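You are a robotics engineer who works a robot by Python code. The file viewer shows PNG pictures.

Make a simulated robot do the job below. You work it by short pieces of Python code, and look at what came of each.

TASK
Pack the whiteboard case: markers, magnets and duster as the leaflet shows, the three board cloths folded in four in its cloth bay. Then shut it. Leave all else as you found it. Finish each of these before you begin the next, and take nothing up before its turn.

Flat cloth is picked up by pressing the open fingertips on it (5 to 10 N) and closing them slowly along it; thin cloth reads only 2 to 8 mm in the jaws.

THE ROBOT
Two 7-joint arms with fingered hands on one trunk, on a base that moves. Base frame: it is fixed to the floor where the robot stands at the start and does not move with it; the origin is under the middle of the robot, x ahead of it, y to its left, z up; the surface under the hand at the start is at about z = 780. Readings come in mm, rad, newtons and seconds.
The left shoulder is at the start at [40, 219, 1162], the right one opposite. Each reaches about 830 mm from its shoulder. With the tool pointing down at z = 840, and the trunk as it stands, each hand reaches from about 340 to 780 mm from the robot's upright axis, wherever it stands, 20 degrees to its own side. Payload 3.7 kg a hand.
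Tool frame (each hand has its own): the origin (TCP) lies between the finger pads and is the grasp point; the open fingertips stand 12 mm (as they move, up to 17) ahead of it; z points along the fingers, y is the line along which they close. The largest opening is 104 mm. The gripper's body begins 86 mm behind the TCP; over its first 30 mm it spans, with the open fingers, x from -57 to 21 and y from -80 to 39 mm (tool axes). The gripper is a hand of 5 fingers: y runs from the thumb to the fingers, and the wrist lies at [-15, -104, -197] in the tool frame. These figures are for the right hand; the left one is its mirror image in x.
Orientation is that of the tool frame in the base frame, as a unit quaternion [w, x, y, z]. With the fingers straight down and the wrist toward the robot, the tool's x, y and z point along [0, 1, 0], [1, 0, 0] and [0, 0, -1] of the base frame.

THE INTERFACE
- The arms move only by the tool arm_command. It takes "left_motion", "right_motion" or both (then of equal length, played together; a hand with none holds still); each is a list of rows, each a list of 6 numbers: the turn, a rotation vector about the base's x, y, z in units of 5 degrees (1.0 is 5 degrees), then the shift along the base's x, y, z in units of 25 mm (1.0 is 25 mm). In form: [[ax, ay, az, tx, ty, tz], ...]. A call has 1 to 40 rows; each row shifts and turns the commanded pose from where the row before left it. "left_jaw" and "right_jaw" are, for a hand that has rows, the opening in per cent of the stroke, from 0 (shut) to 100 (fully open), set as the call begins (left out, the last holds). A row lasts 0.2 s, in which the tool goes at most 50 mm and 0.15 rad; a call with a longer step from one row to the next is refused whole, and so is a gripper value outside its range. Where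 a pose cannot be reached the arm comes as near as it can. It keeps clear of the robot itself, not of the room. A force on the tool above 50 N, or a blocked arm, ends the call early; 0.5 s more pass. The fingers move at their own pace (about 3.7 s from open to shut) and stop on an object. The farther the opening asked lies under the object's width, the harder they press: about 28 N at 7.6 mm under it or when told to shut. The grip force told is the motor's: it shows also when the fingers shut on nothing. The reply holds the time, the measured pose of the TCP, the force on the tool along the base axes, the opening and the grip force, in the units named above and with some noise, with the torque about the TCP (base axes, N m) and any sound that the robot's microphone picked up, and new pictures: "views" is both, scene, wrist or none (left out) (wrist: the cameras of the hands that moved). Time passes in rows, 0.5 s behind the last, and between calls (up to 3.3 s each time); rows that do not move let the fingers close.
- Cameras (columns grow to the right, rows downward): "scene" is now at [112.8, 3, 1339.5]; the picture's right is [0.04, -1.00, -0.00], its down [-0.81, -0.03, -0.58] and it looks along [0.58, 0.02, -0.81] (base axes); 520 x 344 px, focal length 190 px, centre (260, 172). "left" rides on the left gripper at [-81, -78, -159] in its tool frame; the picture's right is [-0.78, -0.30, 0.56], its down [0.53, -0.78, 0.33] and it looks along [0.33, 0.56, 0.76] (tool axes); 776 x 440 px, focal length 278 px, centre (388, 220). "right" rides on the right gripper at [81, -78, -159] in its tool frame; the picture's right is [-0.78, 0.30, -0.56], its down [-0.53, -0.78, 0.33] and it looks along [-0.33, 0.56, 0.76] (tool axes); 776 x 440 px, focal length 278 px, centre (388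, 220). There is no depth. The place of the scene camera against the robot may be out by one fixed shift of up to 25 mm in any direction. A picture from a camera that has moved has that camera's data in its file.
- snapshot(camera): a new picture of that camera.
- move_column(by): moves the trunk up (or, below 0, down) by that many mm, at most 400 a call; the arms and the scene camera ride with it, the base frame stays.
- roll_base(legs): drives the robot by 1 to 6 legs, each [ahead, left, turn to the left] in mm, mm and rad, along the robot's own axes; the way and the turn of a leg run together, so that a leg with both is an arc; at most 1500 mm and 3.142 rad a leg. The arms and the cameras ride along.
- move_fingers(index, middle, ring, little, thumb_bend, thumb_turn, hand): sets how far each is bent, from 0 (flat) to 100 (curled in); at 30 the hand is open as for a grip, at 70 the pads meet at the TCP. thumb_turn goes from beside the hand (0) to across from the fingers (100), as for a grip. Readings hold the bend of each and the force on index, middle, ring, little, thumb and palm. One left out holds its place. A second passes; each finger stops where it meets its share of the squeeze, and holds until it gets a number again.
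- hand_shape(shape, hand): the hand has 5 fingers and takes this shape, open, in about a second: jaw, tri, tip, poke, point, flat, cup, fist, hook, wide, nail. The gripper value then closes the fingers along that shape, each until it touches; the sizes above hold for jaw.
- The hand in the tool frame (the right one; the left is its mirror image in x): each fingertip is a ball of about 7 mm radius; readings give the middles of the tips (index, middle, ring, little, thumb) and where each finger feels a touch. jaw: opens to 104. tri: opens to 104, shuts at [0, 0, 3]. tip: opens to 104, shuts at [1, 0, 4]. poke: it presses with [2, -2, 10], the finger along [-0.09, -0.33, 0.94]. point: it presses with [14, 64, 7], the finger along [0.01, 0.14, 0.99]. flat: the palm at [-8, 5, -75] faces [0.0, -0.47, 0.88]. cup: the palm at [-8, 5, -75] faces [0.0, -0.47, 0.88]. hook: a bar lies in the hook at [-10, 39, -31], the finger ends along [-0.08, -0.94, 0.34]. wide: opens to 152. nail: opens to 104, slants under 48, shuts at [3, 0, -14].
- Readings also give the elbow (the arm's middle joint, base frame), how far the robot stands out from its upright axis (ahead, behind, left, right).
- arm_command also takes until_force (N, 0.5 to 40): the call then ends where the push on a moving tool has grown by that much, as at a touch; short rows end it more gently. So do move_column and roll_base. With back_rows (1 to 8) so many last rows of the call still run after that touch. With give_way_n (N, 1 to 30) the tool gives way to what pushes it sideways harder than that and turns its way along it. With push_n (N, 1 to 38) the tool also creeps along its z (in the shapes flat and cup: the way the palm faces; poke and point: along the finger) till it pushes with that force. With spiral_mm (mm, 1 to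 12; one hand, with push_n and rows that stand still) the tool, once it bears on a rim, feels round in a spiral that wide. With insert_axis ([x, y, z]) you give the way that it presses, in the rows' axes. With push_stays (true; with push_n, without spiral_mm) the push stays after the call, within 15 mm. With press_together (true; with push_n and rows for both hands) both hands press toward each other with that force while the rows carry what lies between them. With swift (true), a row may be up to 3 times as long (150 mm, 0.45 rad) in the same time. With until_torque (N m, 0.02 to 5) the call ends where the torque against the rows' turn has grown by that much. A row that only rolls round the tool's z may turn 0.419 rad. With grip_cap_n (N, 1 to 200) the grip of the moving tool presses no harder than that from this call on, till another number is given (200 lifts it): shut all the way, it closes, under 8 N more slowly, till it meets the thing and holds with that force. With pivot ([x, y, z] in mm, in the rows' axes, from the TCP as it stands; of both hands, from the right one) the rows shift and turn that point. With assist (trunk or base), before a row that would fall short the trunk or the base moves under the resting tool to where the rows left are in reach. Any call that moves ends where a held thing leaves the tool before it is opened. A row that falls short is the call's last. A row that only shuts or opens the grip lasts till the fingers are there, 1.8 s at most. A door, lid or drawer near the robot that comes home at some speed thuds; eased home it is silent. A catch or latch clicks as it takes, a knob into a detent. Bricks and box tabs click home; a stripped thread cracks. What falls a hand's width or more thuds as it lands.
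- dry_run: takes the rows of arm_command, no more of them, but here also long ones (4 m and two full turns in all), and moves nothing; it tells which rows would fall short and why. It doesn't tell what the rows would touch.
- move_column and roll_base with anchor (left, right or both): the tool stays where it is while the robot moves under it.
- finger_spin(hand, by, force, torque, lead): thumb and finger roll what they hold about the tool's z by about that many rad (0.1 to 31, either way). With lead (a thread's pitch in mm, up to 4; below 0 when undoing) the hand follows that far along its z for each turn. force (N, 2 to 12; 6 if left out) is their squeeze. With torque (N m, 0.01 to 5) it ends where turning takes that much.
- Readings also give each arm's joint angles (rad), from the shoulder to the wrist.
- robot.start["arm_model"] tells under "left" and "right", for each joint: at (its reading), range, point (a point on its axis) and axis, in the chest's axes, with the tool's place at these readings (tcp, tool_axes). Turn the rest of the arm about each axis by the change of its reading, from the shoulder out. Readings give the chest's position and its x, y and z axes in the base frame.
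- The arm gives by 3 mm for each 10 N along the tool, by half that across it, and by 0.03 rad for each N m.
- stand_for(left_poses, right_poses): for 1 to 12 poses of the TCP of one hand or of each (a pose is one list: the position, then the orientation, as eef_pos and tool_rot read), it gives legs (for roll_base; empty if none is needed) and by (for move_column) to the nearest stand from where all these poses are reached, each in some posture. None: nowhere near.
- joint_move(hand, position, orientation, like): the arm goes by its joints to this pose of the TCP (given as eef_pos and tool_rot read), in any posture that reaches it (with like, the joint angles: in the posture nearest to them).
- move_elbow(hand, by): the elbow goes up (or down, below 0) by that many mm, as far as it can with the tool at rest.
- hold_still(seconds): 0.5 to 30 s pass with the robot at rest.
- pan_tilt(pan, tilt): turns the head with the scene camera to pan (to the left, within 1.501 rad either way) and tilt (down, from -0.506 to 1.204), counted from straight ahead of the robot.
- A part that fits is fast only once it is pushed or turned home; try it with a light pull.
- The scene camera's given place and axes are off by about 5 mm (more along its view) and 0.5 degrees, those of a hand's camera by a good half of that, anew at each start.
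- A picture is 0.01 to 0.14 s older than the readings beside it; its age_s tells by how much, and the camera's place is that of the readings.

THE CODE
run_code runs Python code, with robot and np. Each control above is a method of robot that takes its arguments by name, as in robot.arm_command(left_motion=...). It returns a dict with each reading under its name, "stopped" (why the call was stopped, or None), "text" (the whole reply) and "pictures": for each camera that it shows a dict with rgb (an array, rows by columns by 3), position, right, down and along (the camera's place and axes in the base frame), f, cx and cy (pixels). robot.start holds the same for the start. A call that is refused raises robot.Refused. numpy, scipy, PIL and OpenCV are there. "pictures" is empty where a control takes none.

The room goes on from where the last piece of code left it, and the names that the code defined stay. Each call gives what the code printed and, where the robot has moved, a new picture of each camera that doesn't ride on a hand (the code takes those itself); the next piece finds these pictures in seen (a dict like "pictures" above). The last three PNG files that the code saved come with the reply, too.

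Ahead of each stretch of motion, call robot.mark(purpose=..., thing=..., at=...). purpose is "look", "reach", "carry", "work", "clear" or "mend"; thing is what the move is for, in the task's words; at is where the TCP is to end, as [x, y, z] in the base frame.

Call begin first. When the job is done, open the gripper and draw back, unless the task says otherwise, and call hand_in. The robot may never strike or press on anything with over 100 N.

Request:
begin()

```text
The code runs in /workdir/runs/start0.
time: 0.0
left_eef_pos: [572.1, 137.1, 976.3]
left_tool_rot: [-0.002, 0.709, 0.705, 0.0]
left_wrist_force: [0.0, 0.0, 0.0]
left_ft_torque: [0.0, 0.0, 0.0]
left_grip_width: 103.6
left_gripper_force: 0.0
left_shape: jaw
left_bend: [30.0, 30.0, 30.0, 30.0, 30.0, 97.0]
left_finger forces: [0.0, 0.0, 0.1, 0.0, 0.1, 0.1]
left_fingertips: [[-6.2, 57.4, 3.1], [11.9, 59.1, 3.8], [28.0, 59.6, -0.1], [42.6, 57.2, -18.8], [-0.5, -58.6, 1.9]]
left_joint angles: [0.991, 0.394, -0.674, 1.71, 0.525, -1.731, 0.679]
left_elbow: [298.2, 329.0, 1012.0]
right_eef_pos: [483.1, -303.6, 970.3]
right_tool_rot: [-0.002, 0.71, 0.705, -0.001]
right_wrist_force: [0.0, 0.0, 0.0]
right_ft_torque: [0.0, 0.0, 0.0]
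right_grip_width: 103.6
right_gripper_force: 0.1
right_shape: jaw
right_bend: [30.0, 30.0, 30.0, 30.0, 30.0, 97.0]
right_finger forces: [0.0, 0.1, 0.0, 0.1, 0.1, 0.1]
right_fingertips: [[6.0, 58.2, 2.9], [-11.0, 58.8, 4.0], [-28.4, 59.1, 0.3], [-43.1, 56.6, -18.5], [0.0, -59.3, 3.0]]
right_joint angles: [0.574, 0.347, 0.113, 2.053, 0.386, -1.99, 0.075]
right_elbow: [218.0, -328.9, 922.9]
trunk travel left (down, up): [-399.0, 73.0]
robot x, y, heading: [1.2, -0.0, 0.005]
stands out: [650.0, 340.0, 410.0, 390.0]
chest position: [2.9, -0.2, 1161.2]
chest axes: [[1.0, 0.0, -0.0024], [0.0, 1.0, 0.0004], [0.0024, -0.0004, 1.0]]
head pan, tilt: [0.04, 0.946]
at 0 s; pictures: scene
```

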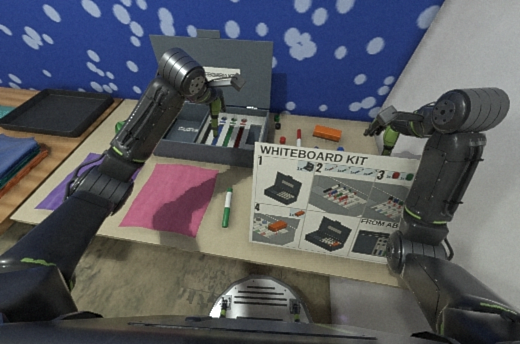

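```python
from PIL import Image
import json
print({k:(v if k not in('pictures','text','arm_model') else '...') for k,v in robot.start.items()})
print(robot.start['arm_model'])
P={}
for c in ['scene','left','right']:
    r=robot.snapshot(camera=c)
    p=r['pictures'][c]; P[c]=p
    print(c,{k:v for k,v in p.items() if k!='rgb'})
    im=Image.fromarray(p['rgb']); im=im.resize((im.width*(3 if c=='scene' else 2),im.height*(3 if c=='scene' else 2)),Image.LANCZOS); im.save(f'{c}0.png')
```

```text
{'stopped': None, 'text': '...', 'time': 0.0, 'left_eef_pos': [572.1, 137.1, 976.3], 'left_tool_rot': [-0.002, 0.709, 0.705, 0.0], 'left_wrist_force': [0.0, 0.0, 0.0], 'left_ft_torque': [0.0, 0.0, 0.0], 'left_grip_width': 103.6, 'left_gripper_force': 0.0, 'left_shape': 'jaw', 'left_bend': [30.0, 30.0, 30.0, 30.0, 30.0, 97.0], 'left_finger forces': [0.0, 0.0, 0.1, 0.0, 0.1, 0.1], 'left_fingertips': [[-6.2, 57.4, 3.1], [11.9, 59.1, 3.8], [28.0, 59.6, -0.1], [42.6, 57.2, -18.8], [-0.5, -58.6, 1.9]], 'left_joint angles': [0.991, 0.394, -0.674, 1.71, 0.525, -1.731, 0.679], 'left_elbow': [298.2, 329.0, 1012.0], 'right_eef_pos': [483.1, -303.6, 970.3], 'right_tool_rot': [-0.002, 0.71, 0.705, -0.001], 'right_wrist_force': [0.0, 0.0, 0.0], 'right_ft_torque': [0.0, 0.0, 0.0], 'right_grip_width': 103.6, 'right_gripper_force': 0.1, 'right_shape': 'jaw', 'right_bend': [30.0, 30.0, 30.0, 30.0, 30.0, 97.0], 'right_finger forces': [0.0, 0.1, 0.0, 0.1, 0.1, 0.1], 'right_fingertips': [[6.0, 58.2, 2.9], [-11.0, 58.8, 4.0], [-28.4, 59.1, 0.3], [-43.1, 56.6, -18.5], [0.0, -59.3, 3.0]], 'right_joint angles': [0.574, 0.347, 0.113, 2.053, 0.386, -1.99, 0.075], 'right_elbow': [218.0, -328.9, 922.9], 'trunk travel left (down, up)': [-399.0, 73.0], 'robot x, y, heading': [1.2, -0.0, 0.005], 'stands out': [650.0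, 340.0, 410.0, 390.0], 'chest position': [2.9, -0.2, 1161.2], 'chest axes': [[1.0, 0.0, -0.0024], [0.0, 1.0, 0.0004], [0.0024, -0.0004, 1.0]], 'head pan, tilt': [0.04, 0.946], 'pictures': '...', 'arm_model': '...'}
{'left': {'at': [0.99187, 0.39375, -0.67405, 1.71007, 0.52517, -1.73102, 0.67893], 'range': [[-1.15192, 2.96706], [-0.40143, 2.56563], [-2.56563, 2.56563], [0.03491, 2.51327], [-2.86234, 2.86234], [-2.00713, 2.00713], [-3.00197, 3.00197]], 'point': [[37.2, 151.1, 0.6], [37.2, 219.6, 0.6], [110.9, 256.1, -47.3], [295.3, 329.7, -148.7], [360.5, 277.3, -101.9], [462.6, 153.1, 15.4], [495.8, 153.0, -28.4]], 'axis': [[0.0, -1.0, 0.0004], [0.5452, 0.0003, 0.8383], [-0.7741, -0.3835, 0.5036], [-0.0889, -0.7218, -0.6864], [-0.5132, 0.6238, -0.5895], [-0.5049, -0.7748, -0.3804], [-0.6033, 0.0016, 0.7975]], 'slides': [False, False, False, False, False, False, False], 'tcp': [567.4, 137.9, -181.7], 'tool_axes': [[0.0053, 1.0, 0.002], [1.0, -0.0053, 0.0018], [0.0018, 0.002, -1.0]]}, 'right': {'at': [0.57352, 0.34784, 0.11345, 2.05338, 0.38519, -1.99002, 0.0754], 'range': [[-1.15192, 2.96706], [-0.40143, 2.56563], [-2.56563, 2.56563], [0.03491, 2.51327], [-2.86234, 2.86234], [-2.00713, 2.00713], [-3.00197, 3.00197]], 'point': [[37.2, -150.2, 0.7], [37.2, -218.7, 0.8], [85.9, -251.2, -74.3], [215.9, -329.1, -237.8], [277.6, -330.1, -164.6], [373.6, -317.3, 9.4], [406.7, -317.5, -34.5]], 'axis': [[0.0, -1.0, 0.0004], [-0.8387, -0.0002, -0.5446], [0.5119, -0.3412, -0.7883], [-0.2794, -0.934, 0.2228], [0.482, 0.0643, 0.8738], [0.0531, -0.9976, 0.0441], [0.6026, -0.0032, -0.798]], 'slides': [False, False, False, False, False, False, False], 'tcp': [478.3, -302.8, -187.7], 'tool_axes': [[0.007, 1.0, 0.0013], [1.0, -0.007, 0.001], [0.001, 0.0013, -1.0]]}}
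scene {'position': array([ 112.8,    3. , 1339.5]), 'right': array([ 3.940e-02, -9.992e-01, -5.000e-04]), 'down': array([-0.8115, -0.0317, -0.5836]), 'along': array([ 0.5831,  0.0234, -0.8121]), 'f': 190.1, 'cx': 260.0, 'cy': 172.0, 'age_s': 0.031}
left {'position': array([ 494.9,   56.6, 1134.9]), 'right': array([-0.3034, -0.774 , -0.5558]), 'down': array([-0.7751,  0.5398, -0.3286]), 'along': array([ 0.5543,  0.3311, -0.7636]), 'f': 277.5, 'cx': 388.0, 'cy': 220.0, 'age_s': 0.027}
right {'position': array([ 406. , -221.3, 1129.8]), 'right': array([ 0.2929, -0.7784,  0.5552]), 'down': array([-0.7829, -0.5287, -0.3282]), 'along': array([ 0.549 , -0.3385, -0.7643]), 'f': 277.5, 'cx': 388.0, 'cy': 220.0, 'age_s': 0.045}
at 0 s; pictures: scene0.png, left0.png, right0.png
```

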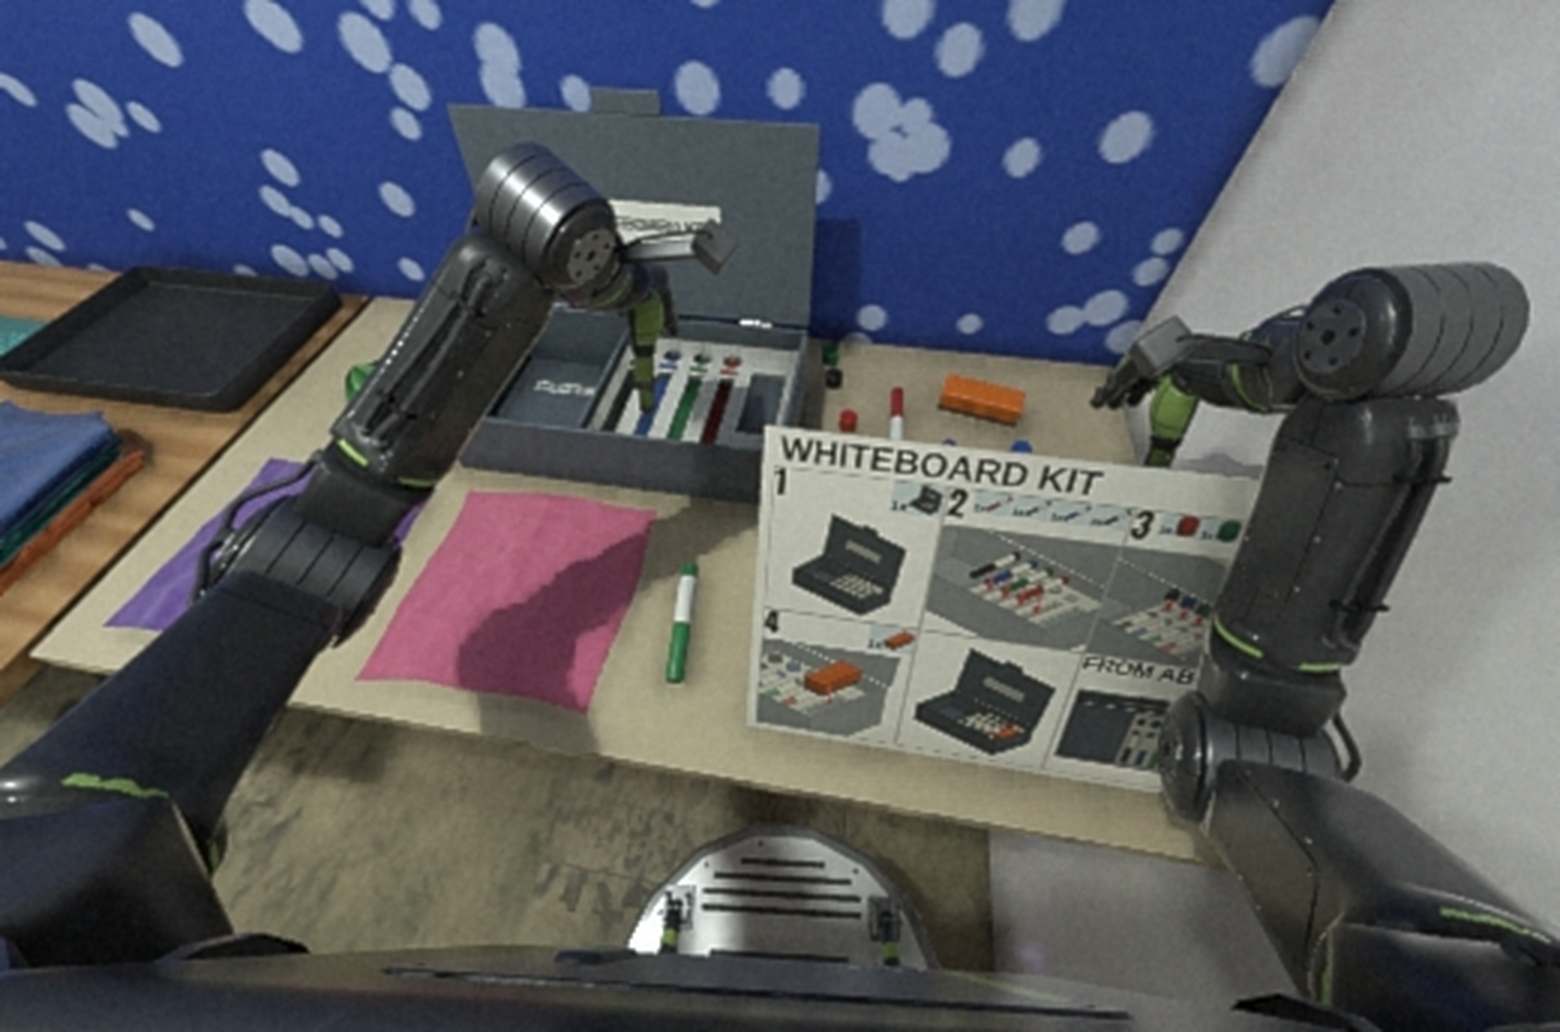

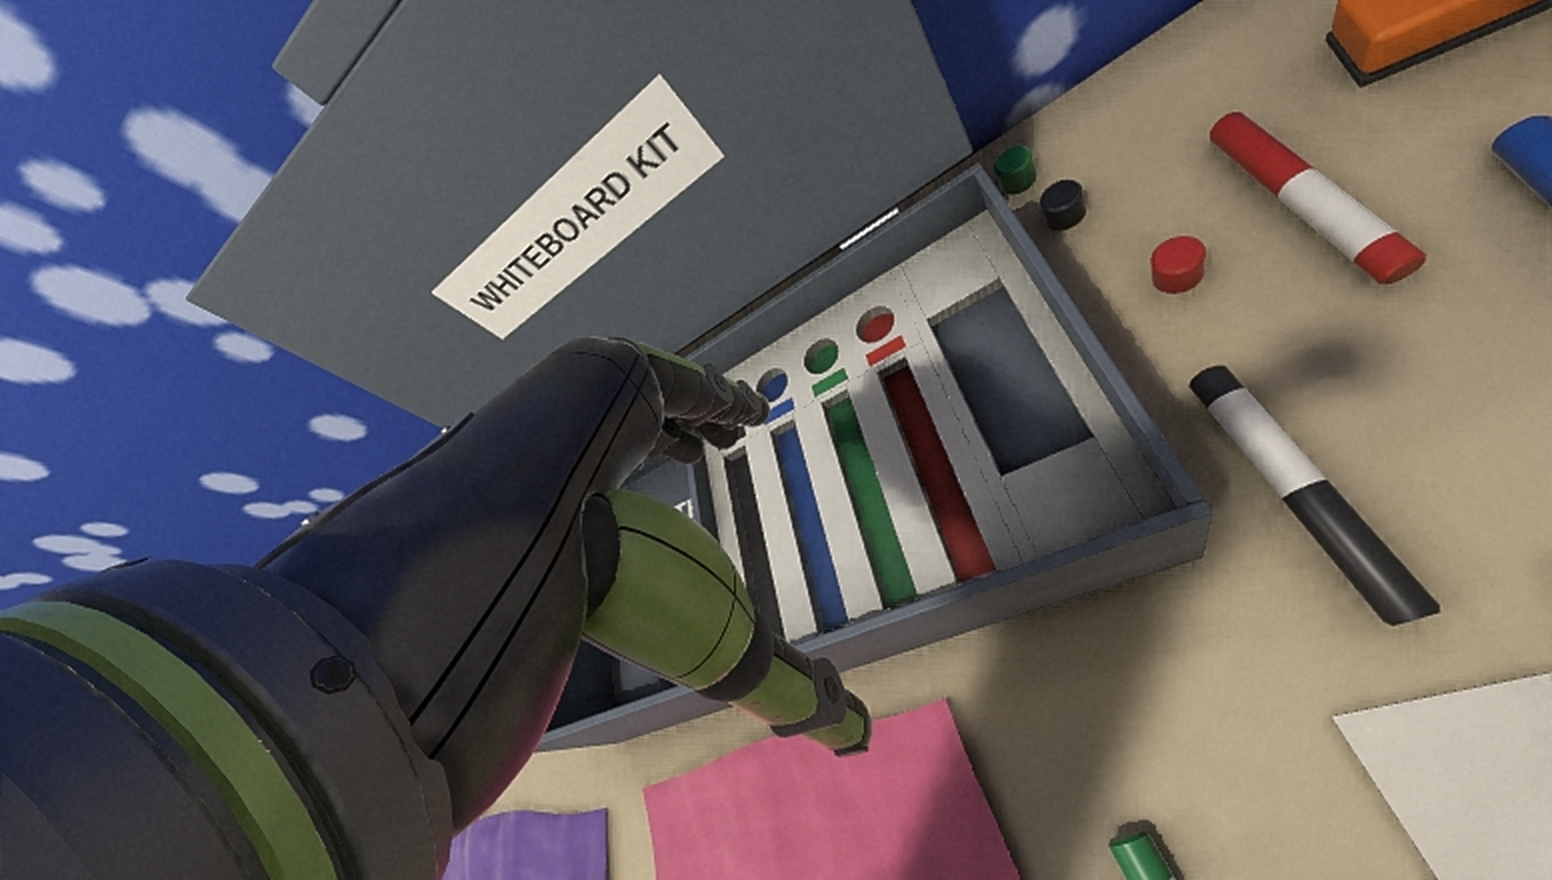

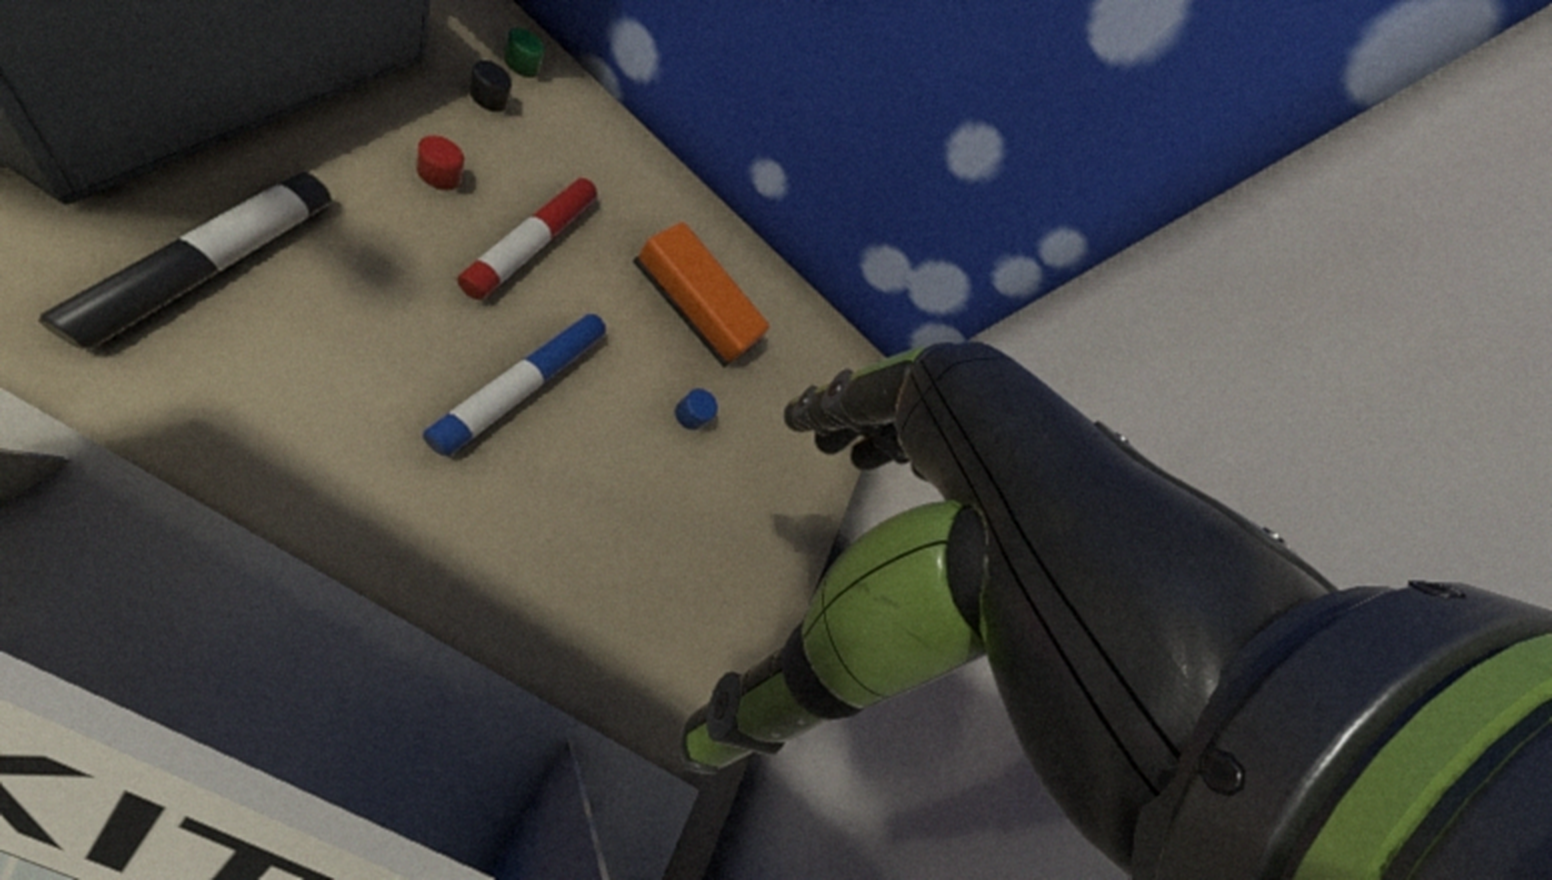

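```python
import cv2
def avg(cam,n=8):
    A=[];
    for i in range(n):
        p=robot.snapshot(camera=cam)['pictures'][cam]; A.append(p['rgb'].astype(np.float32))
    p=dict(p); p['rgb']=np.mean(A,0).astype(np.uint8); return p
def crop(p,box,s,name):
    im=Image.fromarray(p['rgb']).crop(box); im=im.resize((int(im.width*s),int(im.height*s)),Image.BICUBIC); im.save(name)
S0=avg('scene',12)
crop(S0,(240,135,440,275),7,'a.png')
crop(S0,(0,60,280,250),5,'b.png')
```

```text
at 0 s; pictures: a.png, b.png
```

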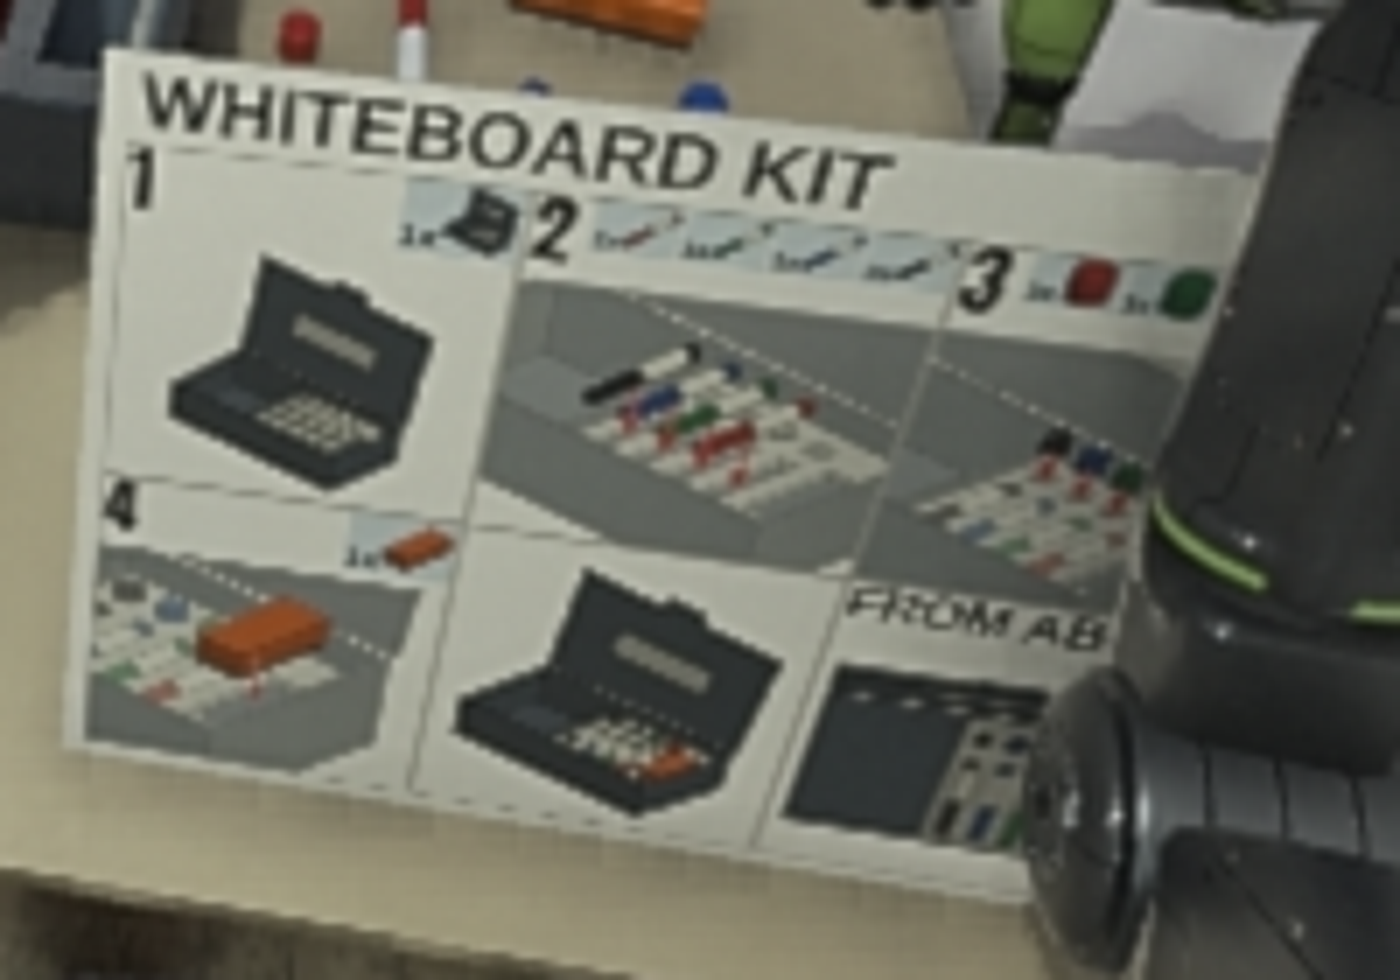

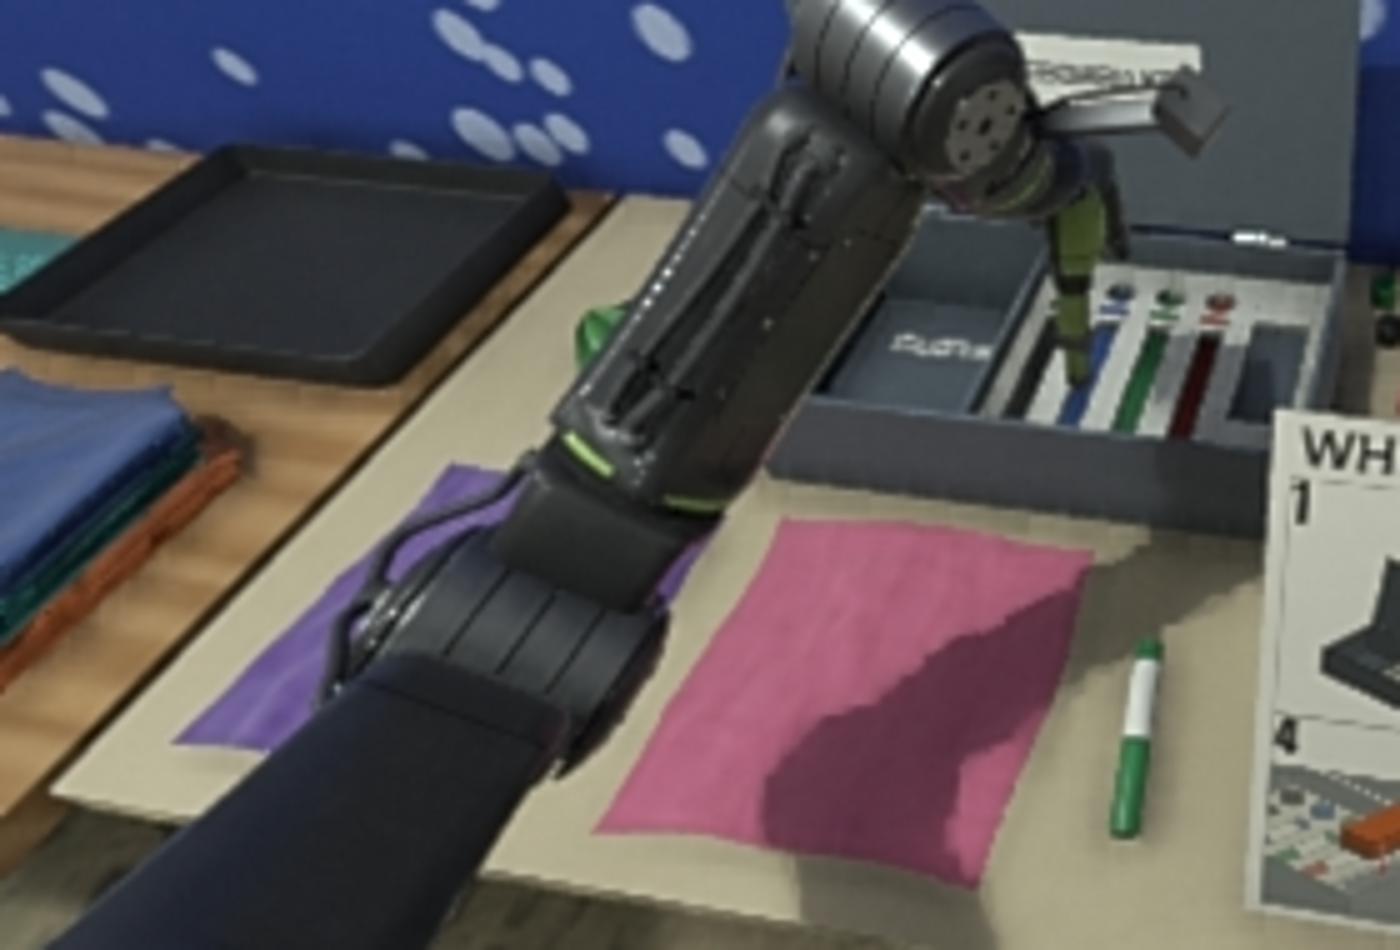

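```python
from PIL import ImageDraw
from scipy.spatial.transform import Rotation as Rot
np.set_printoptions(precision=1,suppress=True,linewidth=160)
def ray(p,u,v):
    d=p['along']+p['right']*(u-p['cx'])/p['f']+p['down']*(v-p['cy'])/p['f']; return d/np.linalg.norm(d)
def onz(p,u,v,z):
    d=ray(p,u,v); o=np.array(p['position']); return o+d*(z-o[2])/d[2]
def proj(p,X):
    d=np.asarray(X,float)-p['position']; w=d@p['along']
    return np.stack([p['cx']+p['f']*(d@p['right'])/w,p['cy']+p['f']*(d@p['down'])/w],-1)
def tri(obs):
    A=np.zeros((3,3));b=np.zeros(3)
    for p,u,v in obs:
        d=ray(p,u,v);M=np.eye(3)-np.outer(d,d);A+=M;b+=M@p['position']
    X=np.linalg.solve(A,b)
    return X,[round(float(np.linalg.norm(np.cross(X-p['position'],ray(p,u,v)))),1) for p,u,v in obs]
def ortho(p,z,xr,yr,s=2,name=None,grid=50,gain=1.0):
    xs=np.arange(xr[1],xr[0],-1/s); ys=np.arange(yr[1],yr[0],-1/s)
    X,Y=np.meshgrid(xs,ys,indexing='ij')
    W=np.stack([X,Y,np.full_like(X,z)],-1)
    uv=proj(p,W); w=(W-p['position'])@p['along']; uv[w<=0]=-100
    im=cv2.remap(p['rgb'],(uv[...,0]-0.5).astype(np.float32),(uv[...,1]-0.5).astype(np.float32),cv2.INTER_CUBIC)
    im=np.clip(im.astype(float)*gain,0,255).astype(np.uint8)
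    I=Image.fromarray(im); D=ImageDraw.Draw(I,'RGBA')
    if grid:
        for x in range(int(np.ceil(xr[0]/grid))*grid,int(xr[1])+1,grid):
            r=(xr[1]-x)*s; D.line([(0,r),(I.width,r)],fill=(255,255,0,70)); D.text((2,r+1),str(x),fill=(255,255,0,255))
        for y in range(int(np.ceil(yr[0]/grid))*grid,int(yr[1])+1,grid):
            c=(yr[1]-y)*s; D.line([(c,0),(c,I.height)],fill=(255,255,0,70)); D.text((c+2,2),str(y),fill=(255,255,0,255))
    if name: I.save(name)
    return I
L0=avg('left',6); R0=avg('right',6)
ortho(S0,780,(200,900),(-500,700),1.25,'a.png')
ortho(L0,789,(400,850),(-350,400),2,'b.png')
ortho(R0,789,(400,850),(-450,100),2,'c.png',gain=1.4)
```

```text
at 0 s; pictures: a.png, b.png, c.png
```

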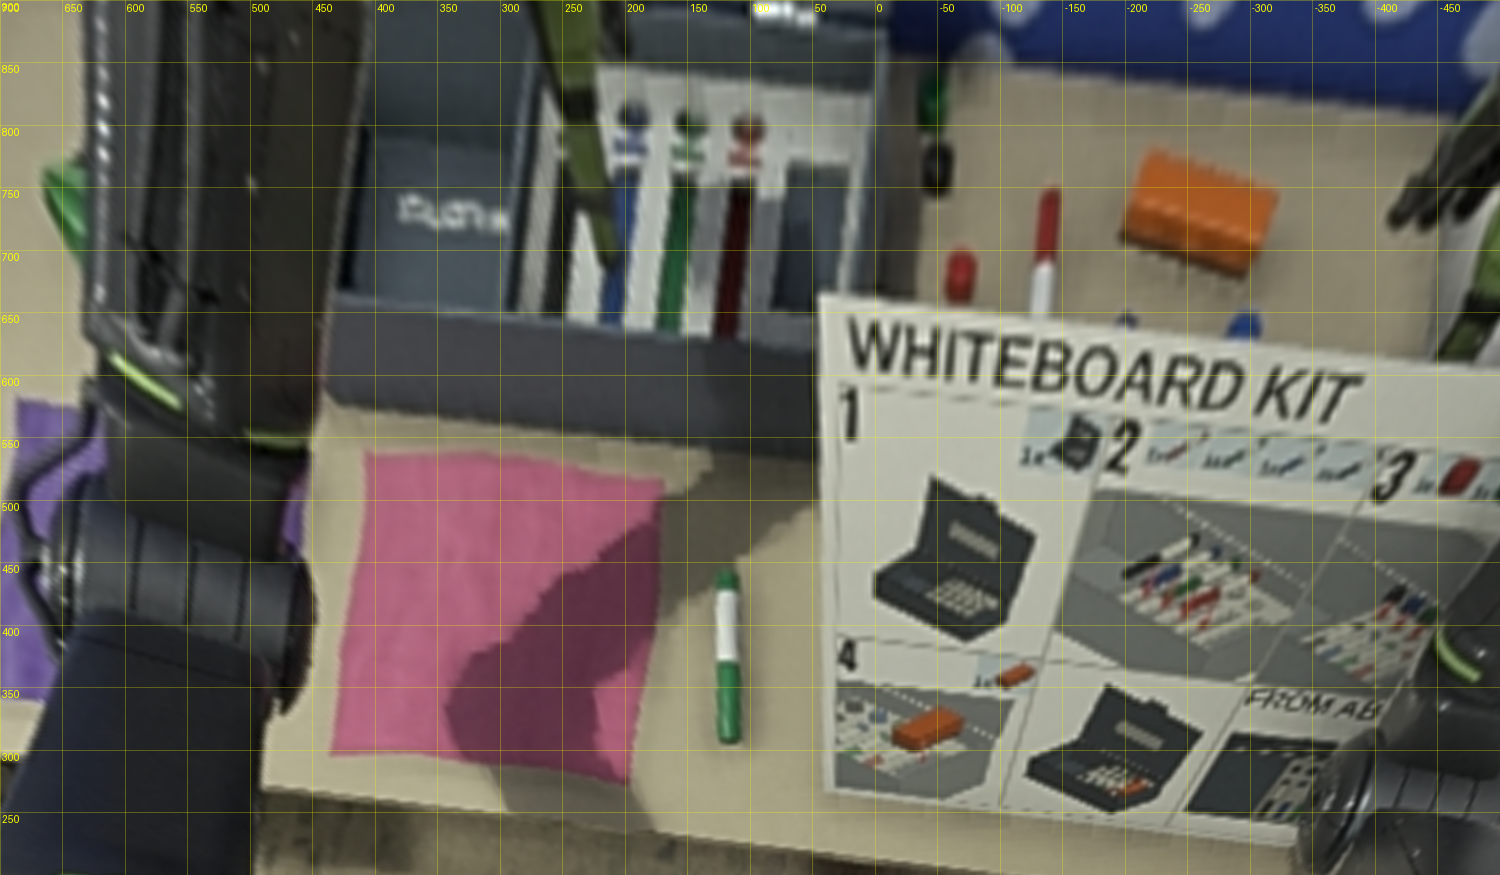

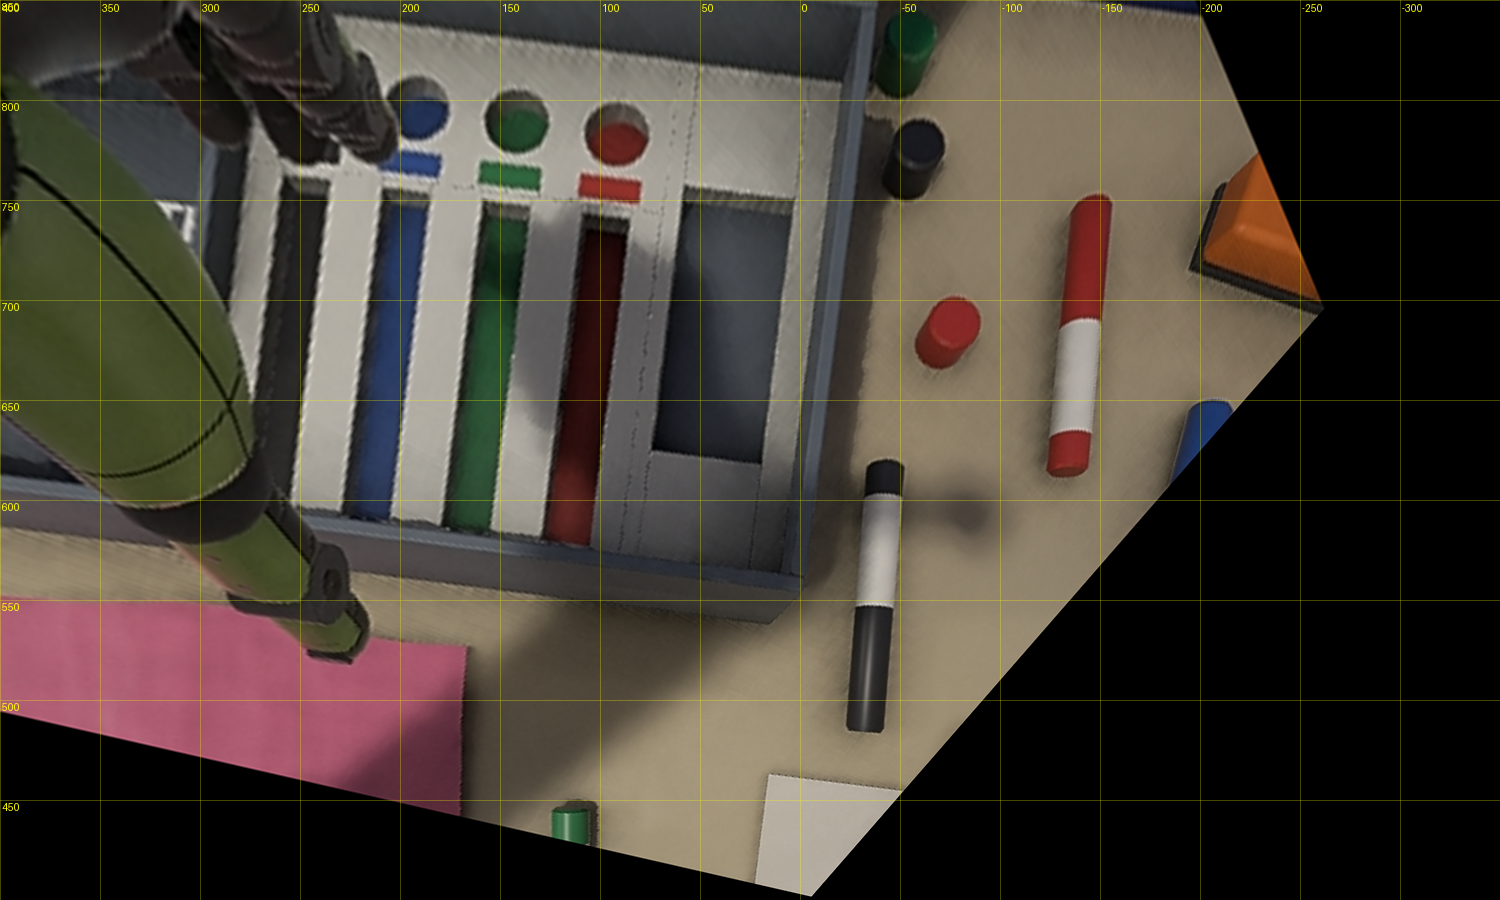

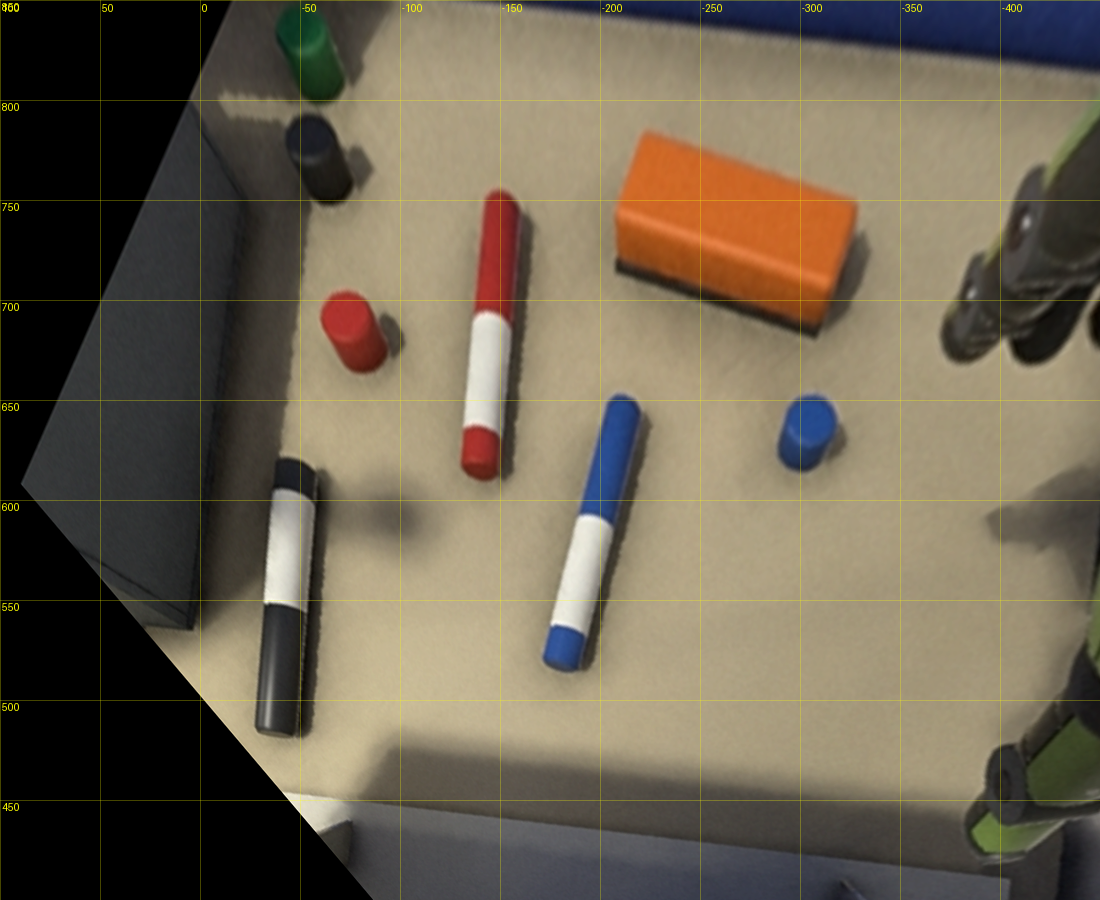

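```python
def T(l=None,r=None,s=None):
    o=[]
    if l:o.append((L0,l[0]/2,l[1]/2))
    if r:o.append((R0,r[0]/2,r[1]/2))
    if s:o.append((S0,s[0]/3,s[1]/3))
    return tri(o)
print('redmag',T((1178,257),(439,152)))
print('blkmag',T((1063,197),(490,73)))
print('grnmag',T((1013,162),(524,40)))
print('blk bound',T((1306,490),(200,255)))
print('red bound',T((1295,181),(545,225)))
print('duster corner',T((1363,84),(634,261)))
print('case FR bottom',T((1203,557),(68,203)))
print('redmag w scene',T((1178,257),(439,152),(849,416)))
print('case BR top',T(l=(979,163),s=(808,331)))
print('lid top left',T(l=(187,299),s=(448,105)))
print('red well',T(l=(875,324),s=(732,361)))
print('green well',T(l=(821,356),s=(702,358)))
print('pink BR',T(l=(947,698),s=(656,512)))
print('pink BL',T(l=(644,790),s=(469,492)))
print('lid label',T(l=(660,73),s=(720,207)))
print('lid tab',T(l=(273,67),s=(591,88)))
print('stand',T(l=(1333,716),r=(0,388)))
crop(L0,(330,60,630,340),5,'a.png')
crop(R0,(0,0,420,260),3.5,'b.png')
```

```text
redmag (array([684.9, -74.5, 795.2]), [0.4, 0.4])
blkmag (array([769.5, -57.2, 798. ]), [0.8, 0.8])
grnmag (array([823.6, -52.5, 797.2]), [0.3, 0.3])
blk bound (array([547.6, -39.3, 783. ]), [0.9, 0.9])
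red bound (array([ 694. , -145.1,  783.8]), [2.4, 2.4])
duster corner (array([ 726.6, -207.2,  775. ]), [1.1, 1.1])
case FR bottom (array([540.8,  13.3, 775. ]), [0.9, 0.9])
redmag w scene (array([686.3, -72.5, 788.9]), [4.0, 3.3, 6.2])
case BR top (array([765.4, -12.5, 866.5]), [6.2, 6.2])
lid top left (array([ 845.5,  397.5, 1097.9]), [9.8, 9.8])
red well (array([769.9,  94.1, 803.9]), [4.2, 4.2])
green well (array([786.6, 142.7, 793.1]), [2.0, 2.0])
pink BR (array([529.7, 175.7, 758.9]), [0.4, 0.4])
pink BL (array([553. , 425.9, 764.7]), [6.2, 6.2])
lid label (array([ 661.1,   79. , 1072.1]), [2.5, 2.5])
lid tab (array([ 811.4,  220.6, 1122.3]), [7.2, 7.2])
stand (array([460.7,   3.9, 707.9]), [5.1, 5.1])
at 0 s; pictures: a.png, b.png
```

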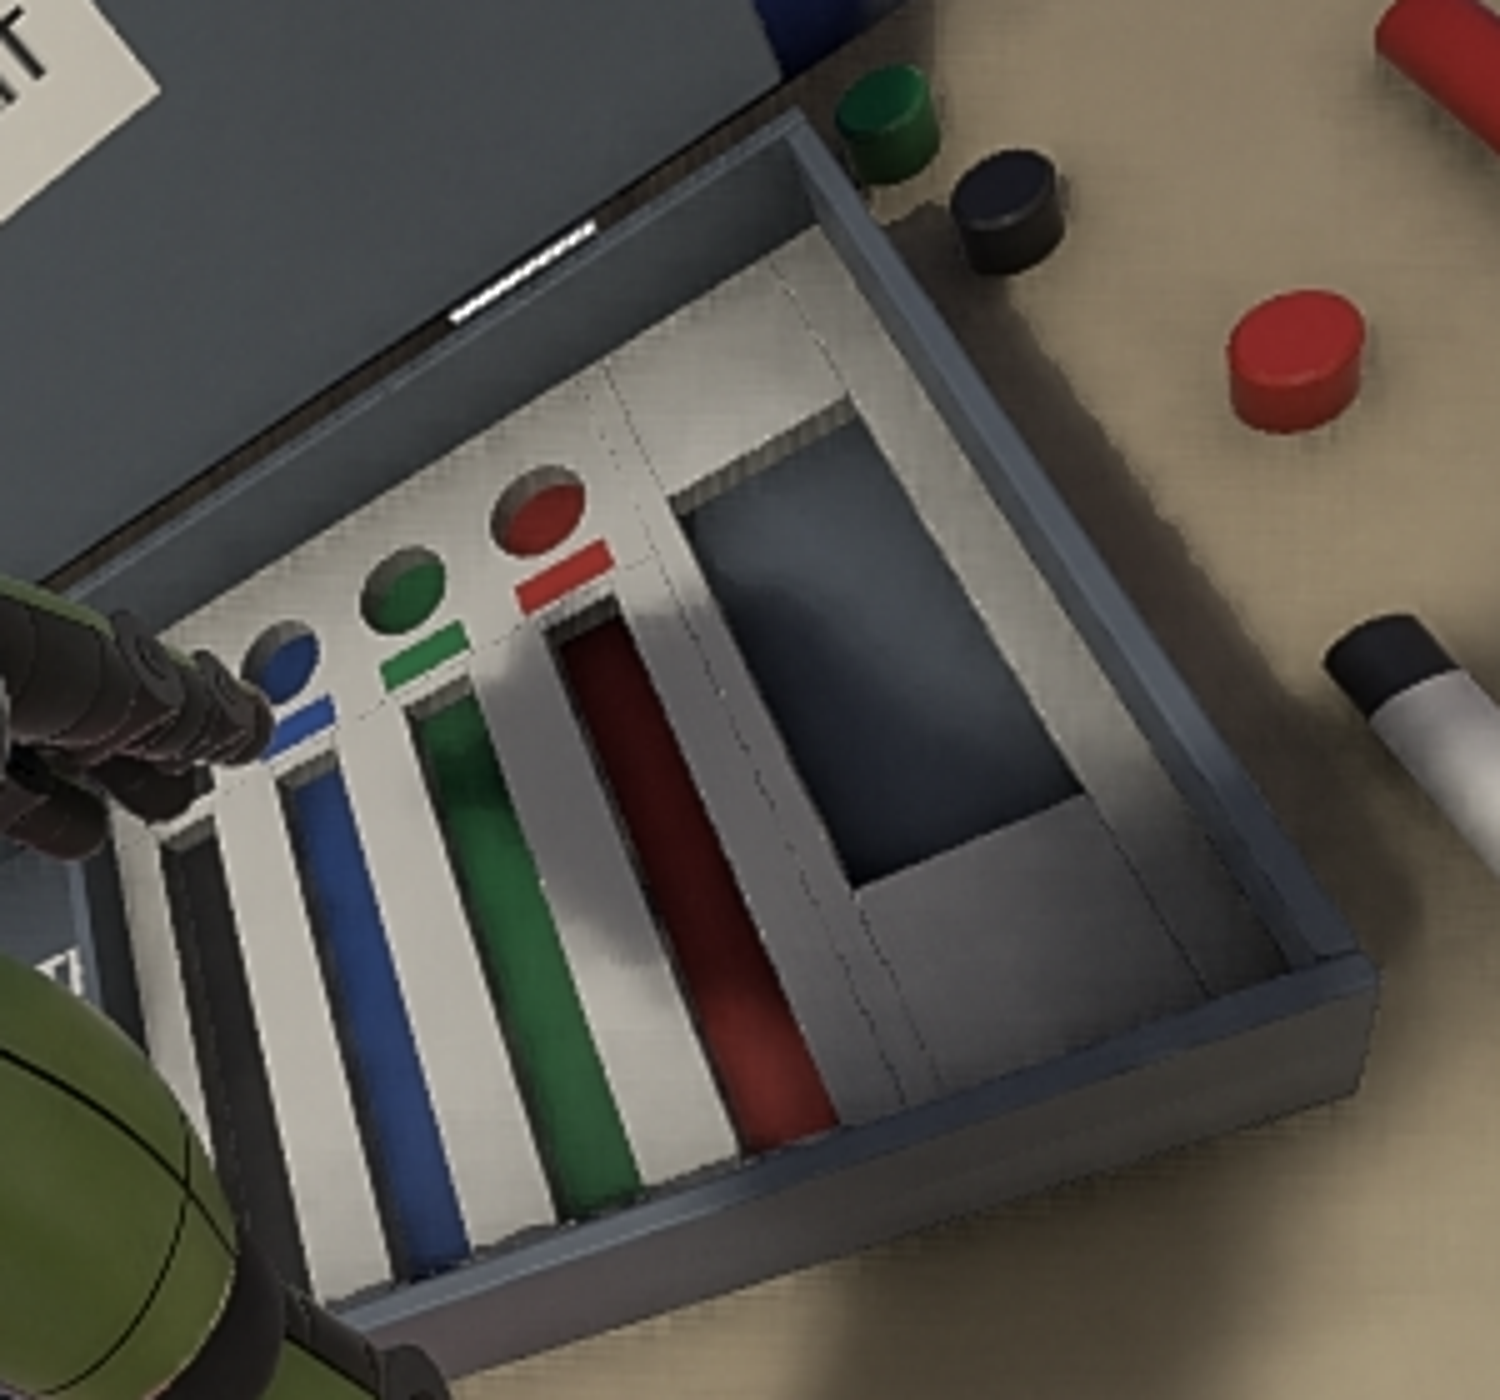

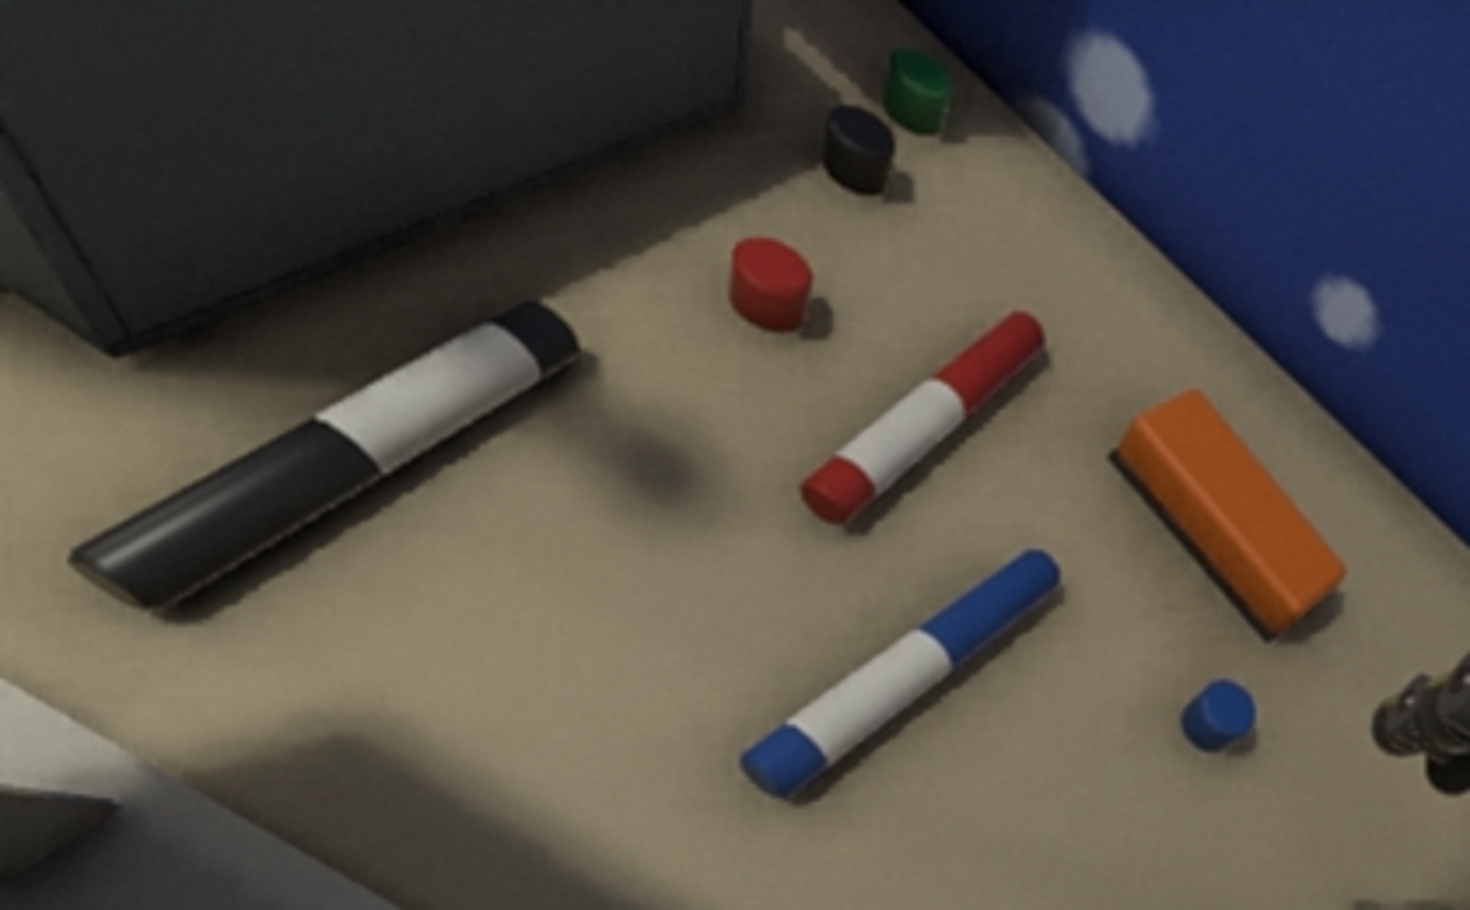

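```python
def plane_of(p,a,b):
    n=np.cross(ray(p,*a),ray(p,*b)); n/=np.linalg.norm(n); return n,n@p['position']
def hit(p,uv,pl):
    d=ray(p,*uv);o=np.array(p['position']);return o+d*(pl[1]-pl[0]@o)/(pl[0]@d)
pl=plane_of(R0,(0,325),(247,440))
print('leaflet top',hit(S0,(765/3,425/3),pl),hit(S0,(1258/3,479/3),pl))
print('leaflet bottom',onz(S0,748/3,725/3,778),onz(S0,1160/3,790/3,778))
print('case BR bottom',onz(R0,421/2,63/2,775),'FR',onz(R0,68/2,203/2,775),onz(L0,1203/2,557/2,775))
for z in (820,830,840,850,860):
    print(z,'FRtop',onz(L0,330+1378/5,60+965/5,z),'BRtop',onz(L0,330+797/5,60+108/5,z))
print('front edge',onz(L0,540/2,750/2,775),onz(S0,462/3,467/3,775))
print('table corner',onz(S0,30/3,657/3,775),onz(S0,1215/3,862/3,775),onz(S0,370/3,297/3,775))
print('table back',onz(R0,515/2,0,775),onz(R0,880/2,352/2,775),onz(L0,1030/2,110/2,775),onz(L0,1200/2,0,775))
```

```text
leaflet top [ 422.6   26.8 1026.5] [ 380.2 -321.7 1029.8]
leaflet bottom [268.   40.1 778. ] [ 225.6 -334.9  778. ]
case BR bottom [759.6 -16.1 775. ] FR [541.7  13.1 775. ] [539.9  13.6 775. ]
820 FRtop [551.9   2.8 820. ] BRtop [820.5 -30.1 820. ]
830 FRtop [550.1   4.5 830. ] BRtop [810.1 -27.3 830. ]
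840 FRtop [548.3   6.2 840. ] BRtop [799.8 -24.6 840. ]
850 FRtop [546.5   7.9 850. ] BRtop [789.5 -21.8 850. ]
860 FRtop [544.7   9.6 860. ] BRtop [779.1 -19.1 860. ]
front edge [621.7 543.6 775. ] [580.3 435.3 775. ]
table corner [308.1 788.3 775. ] [ 171.3 -363.8  775. ] [945.1 727.2 775. ]
table back [884.5 -14.2 775. ] [ 830.7 -454.9  775. ] [878.3 -93.9 775. ] [ 858.4 -210.4  775. ]
at 0 s; pictures: none, as the robot has not moved
```

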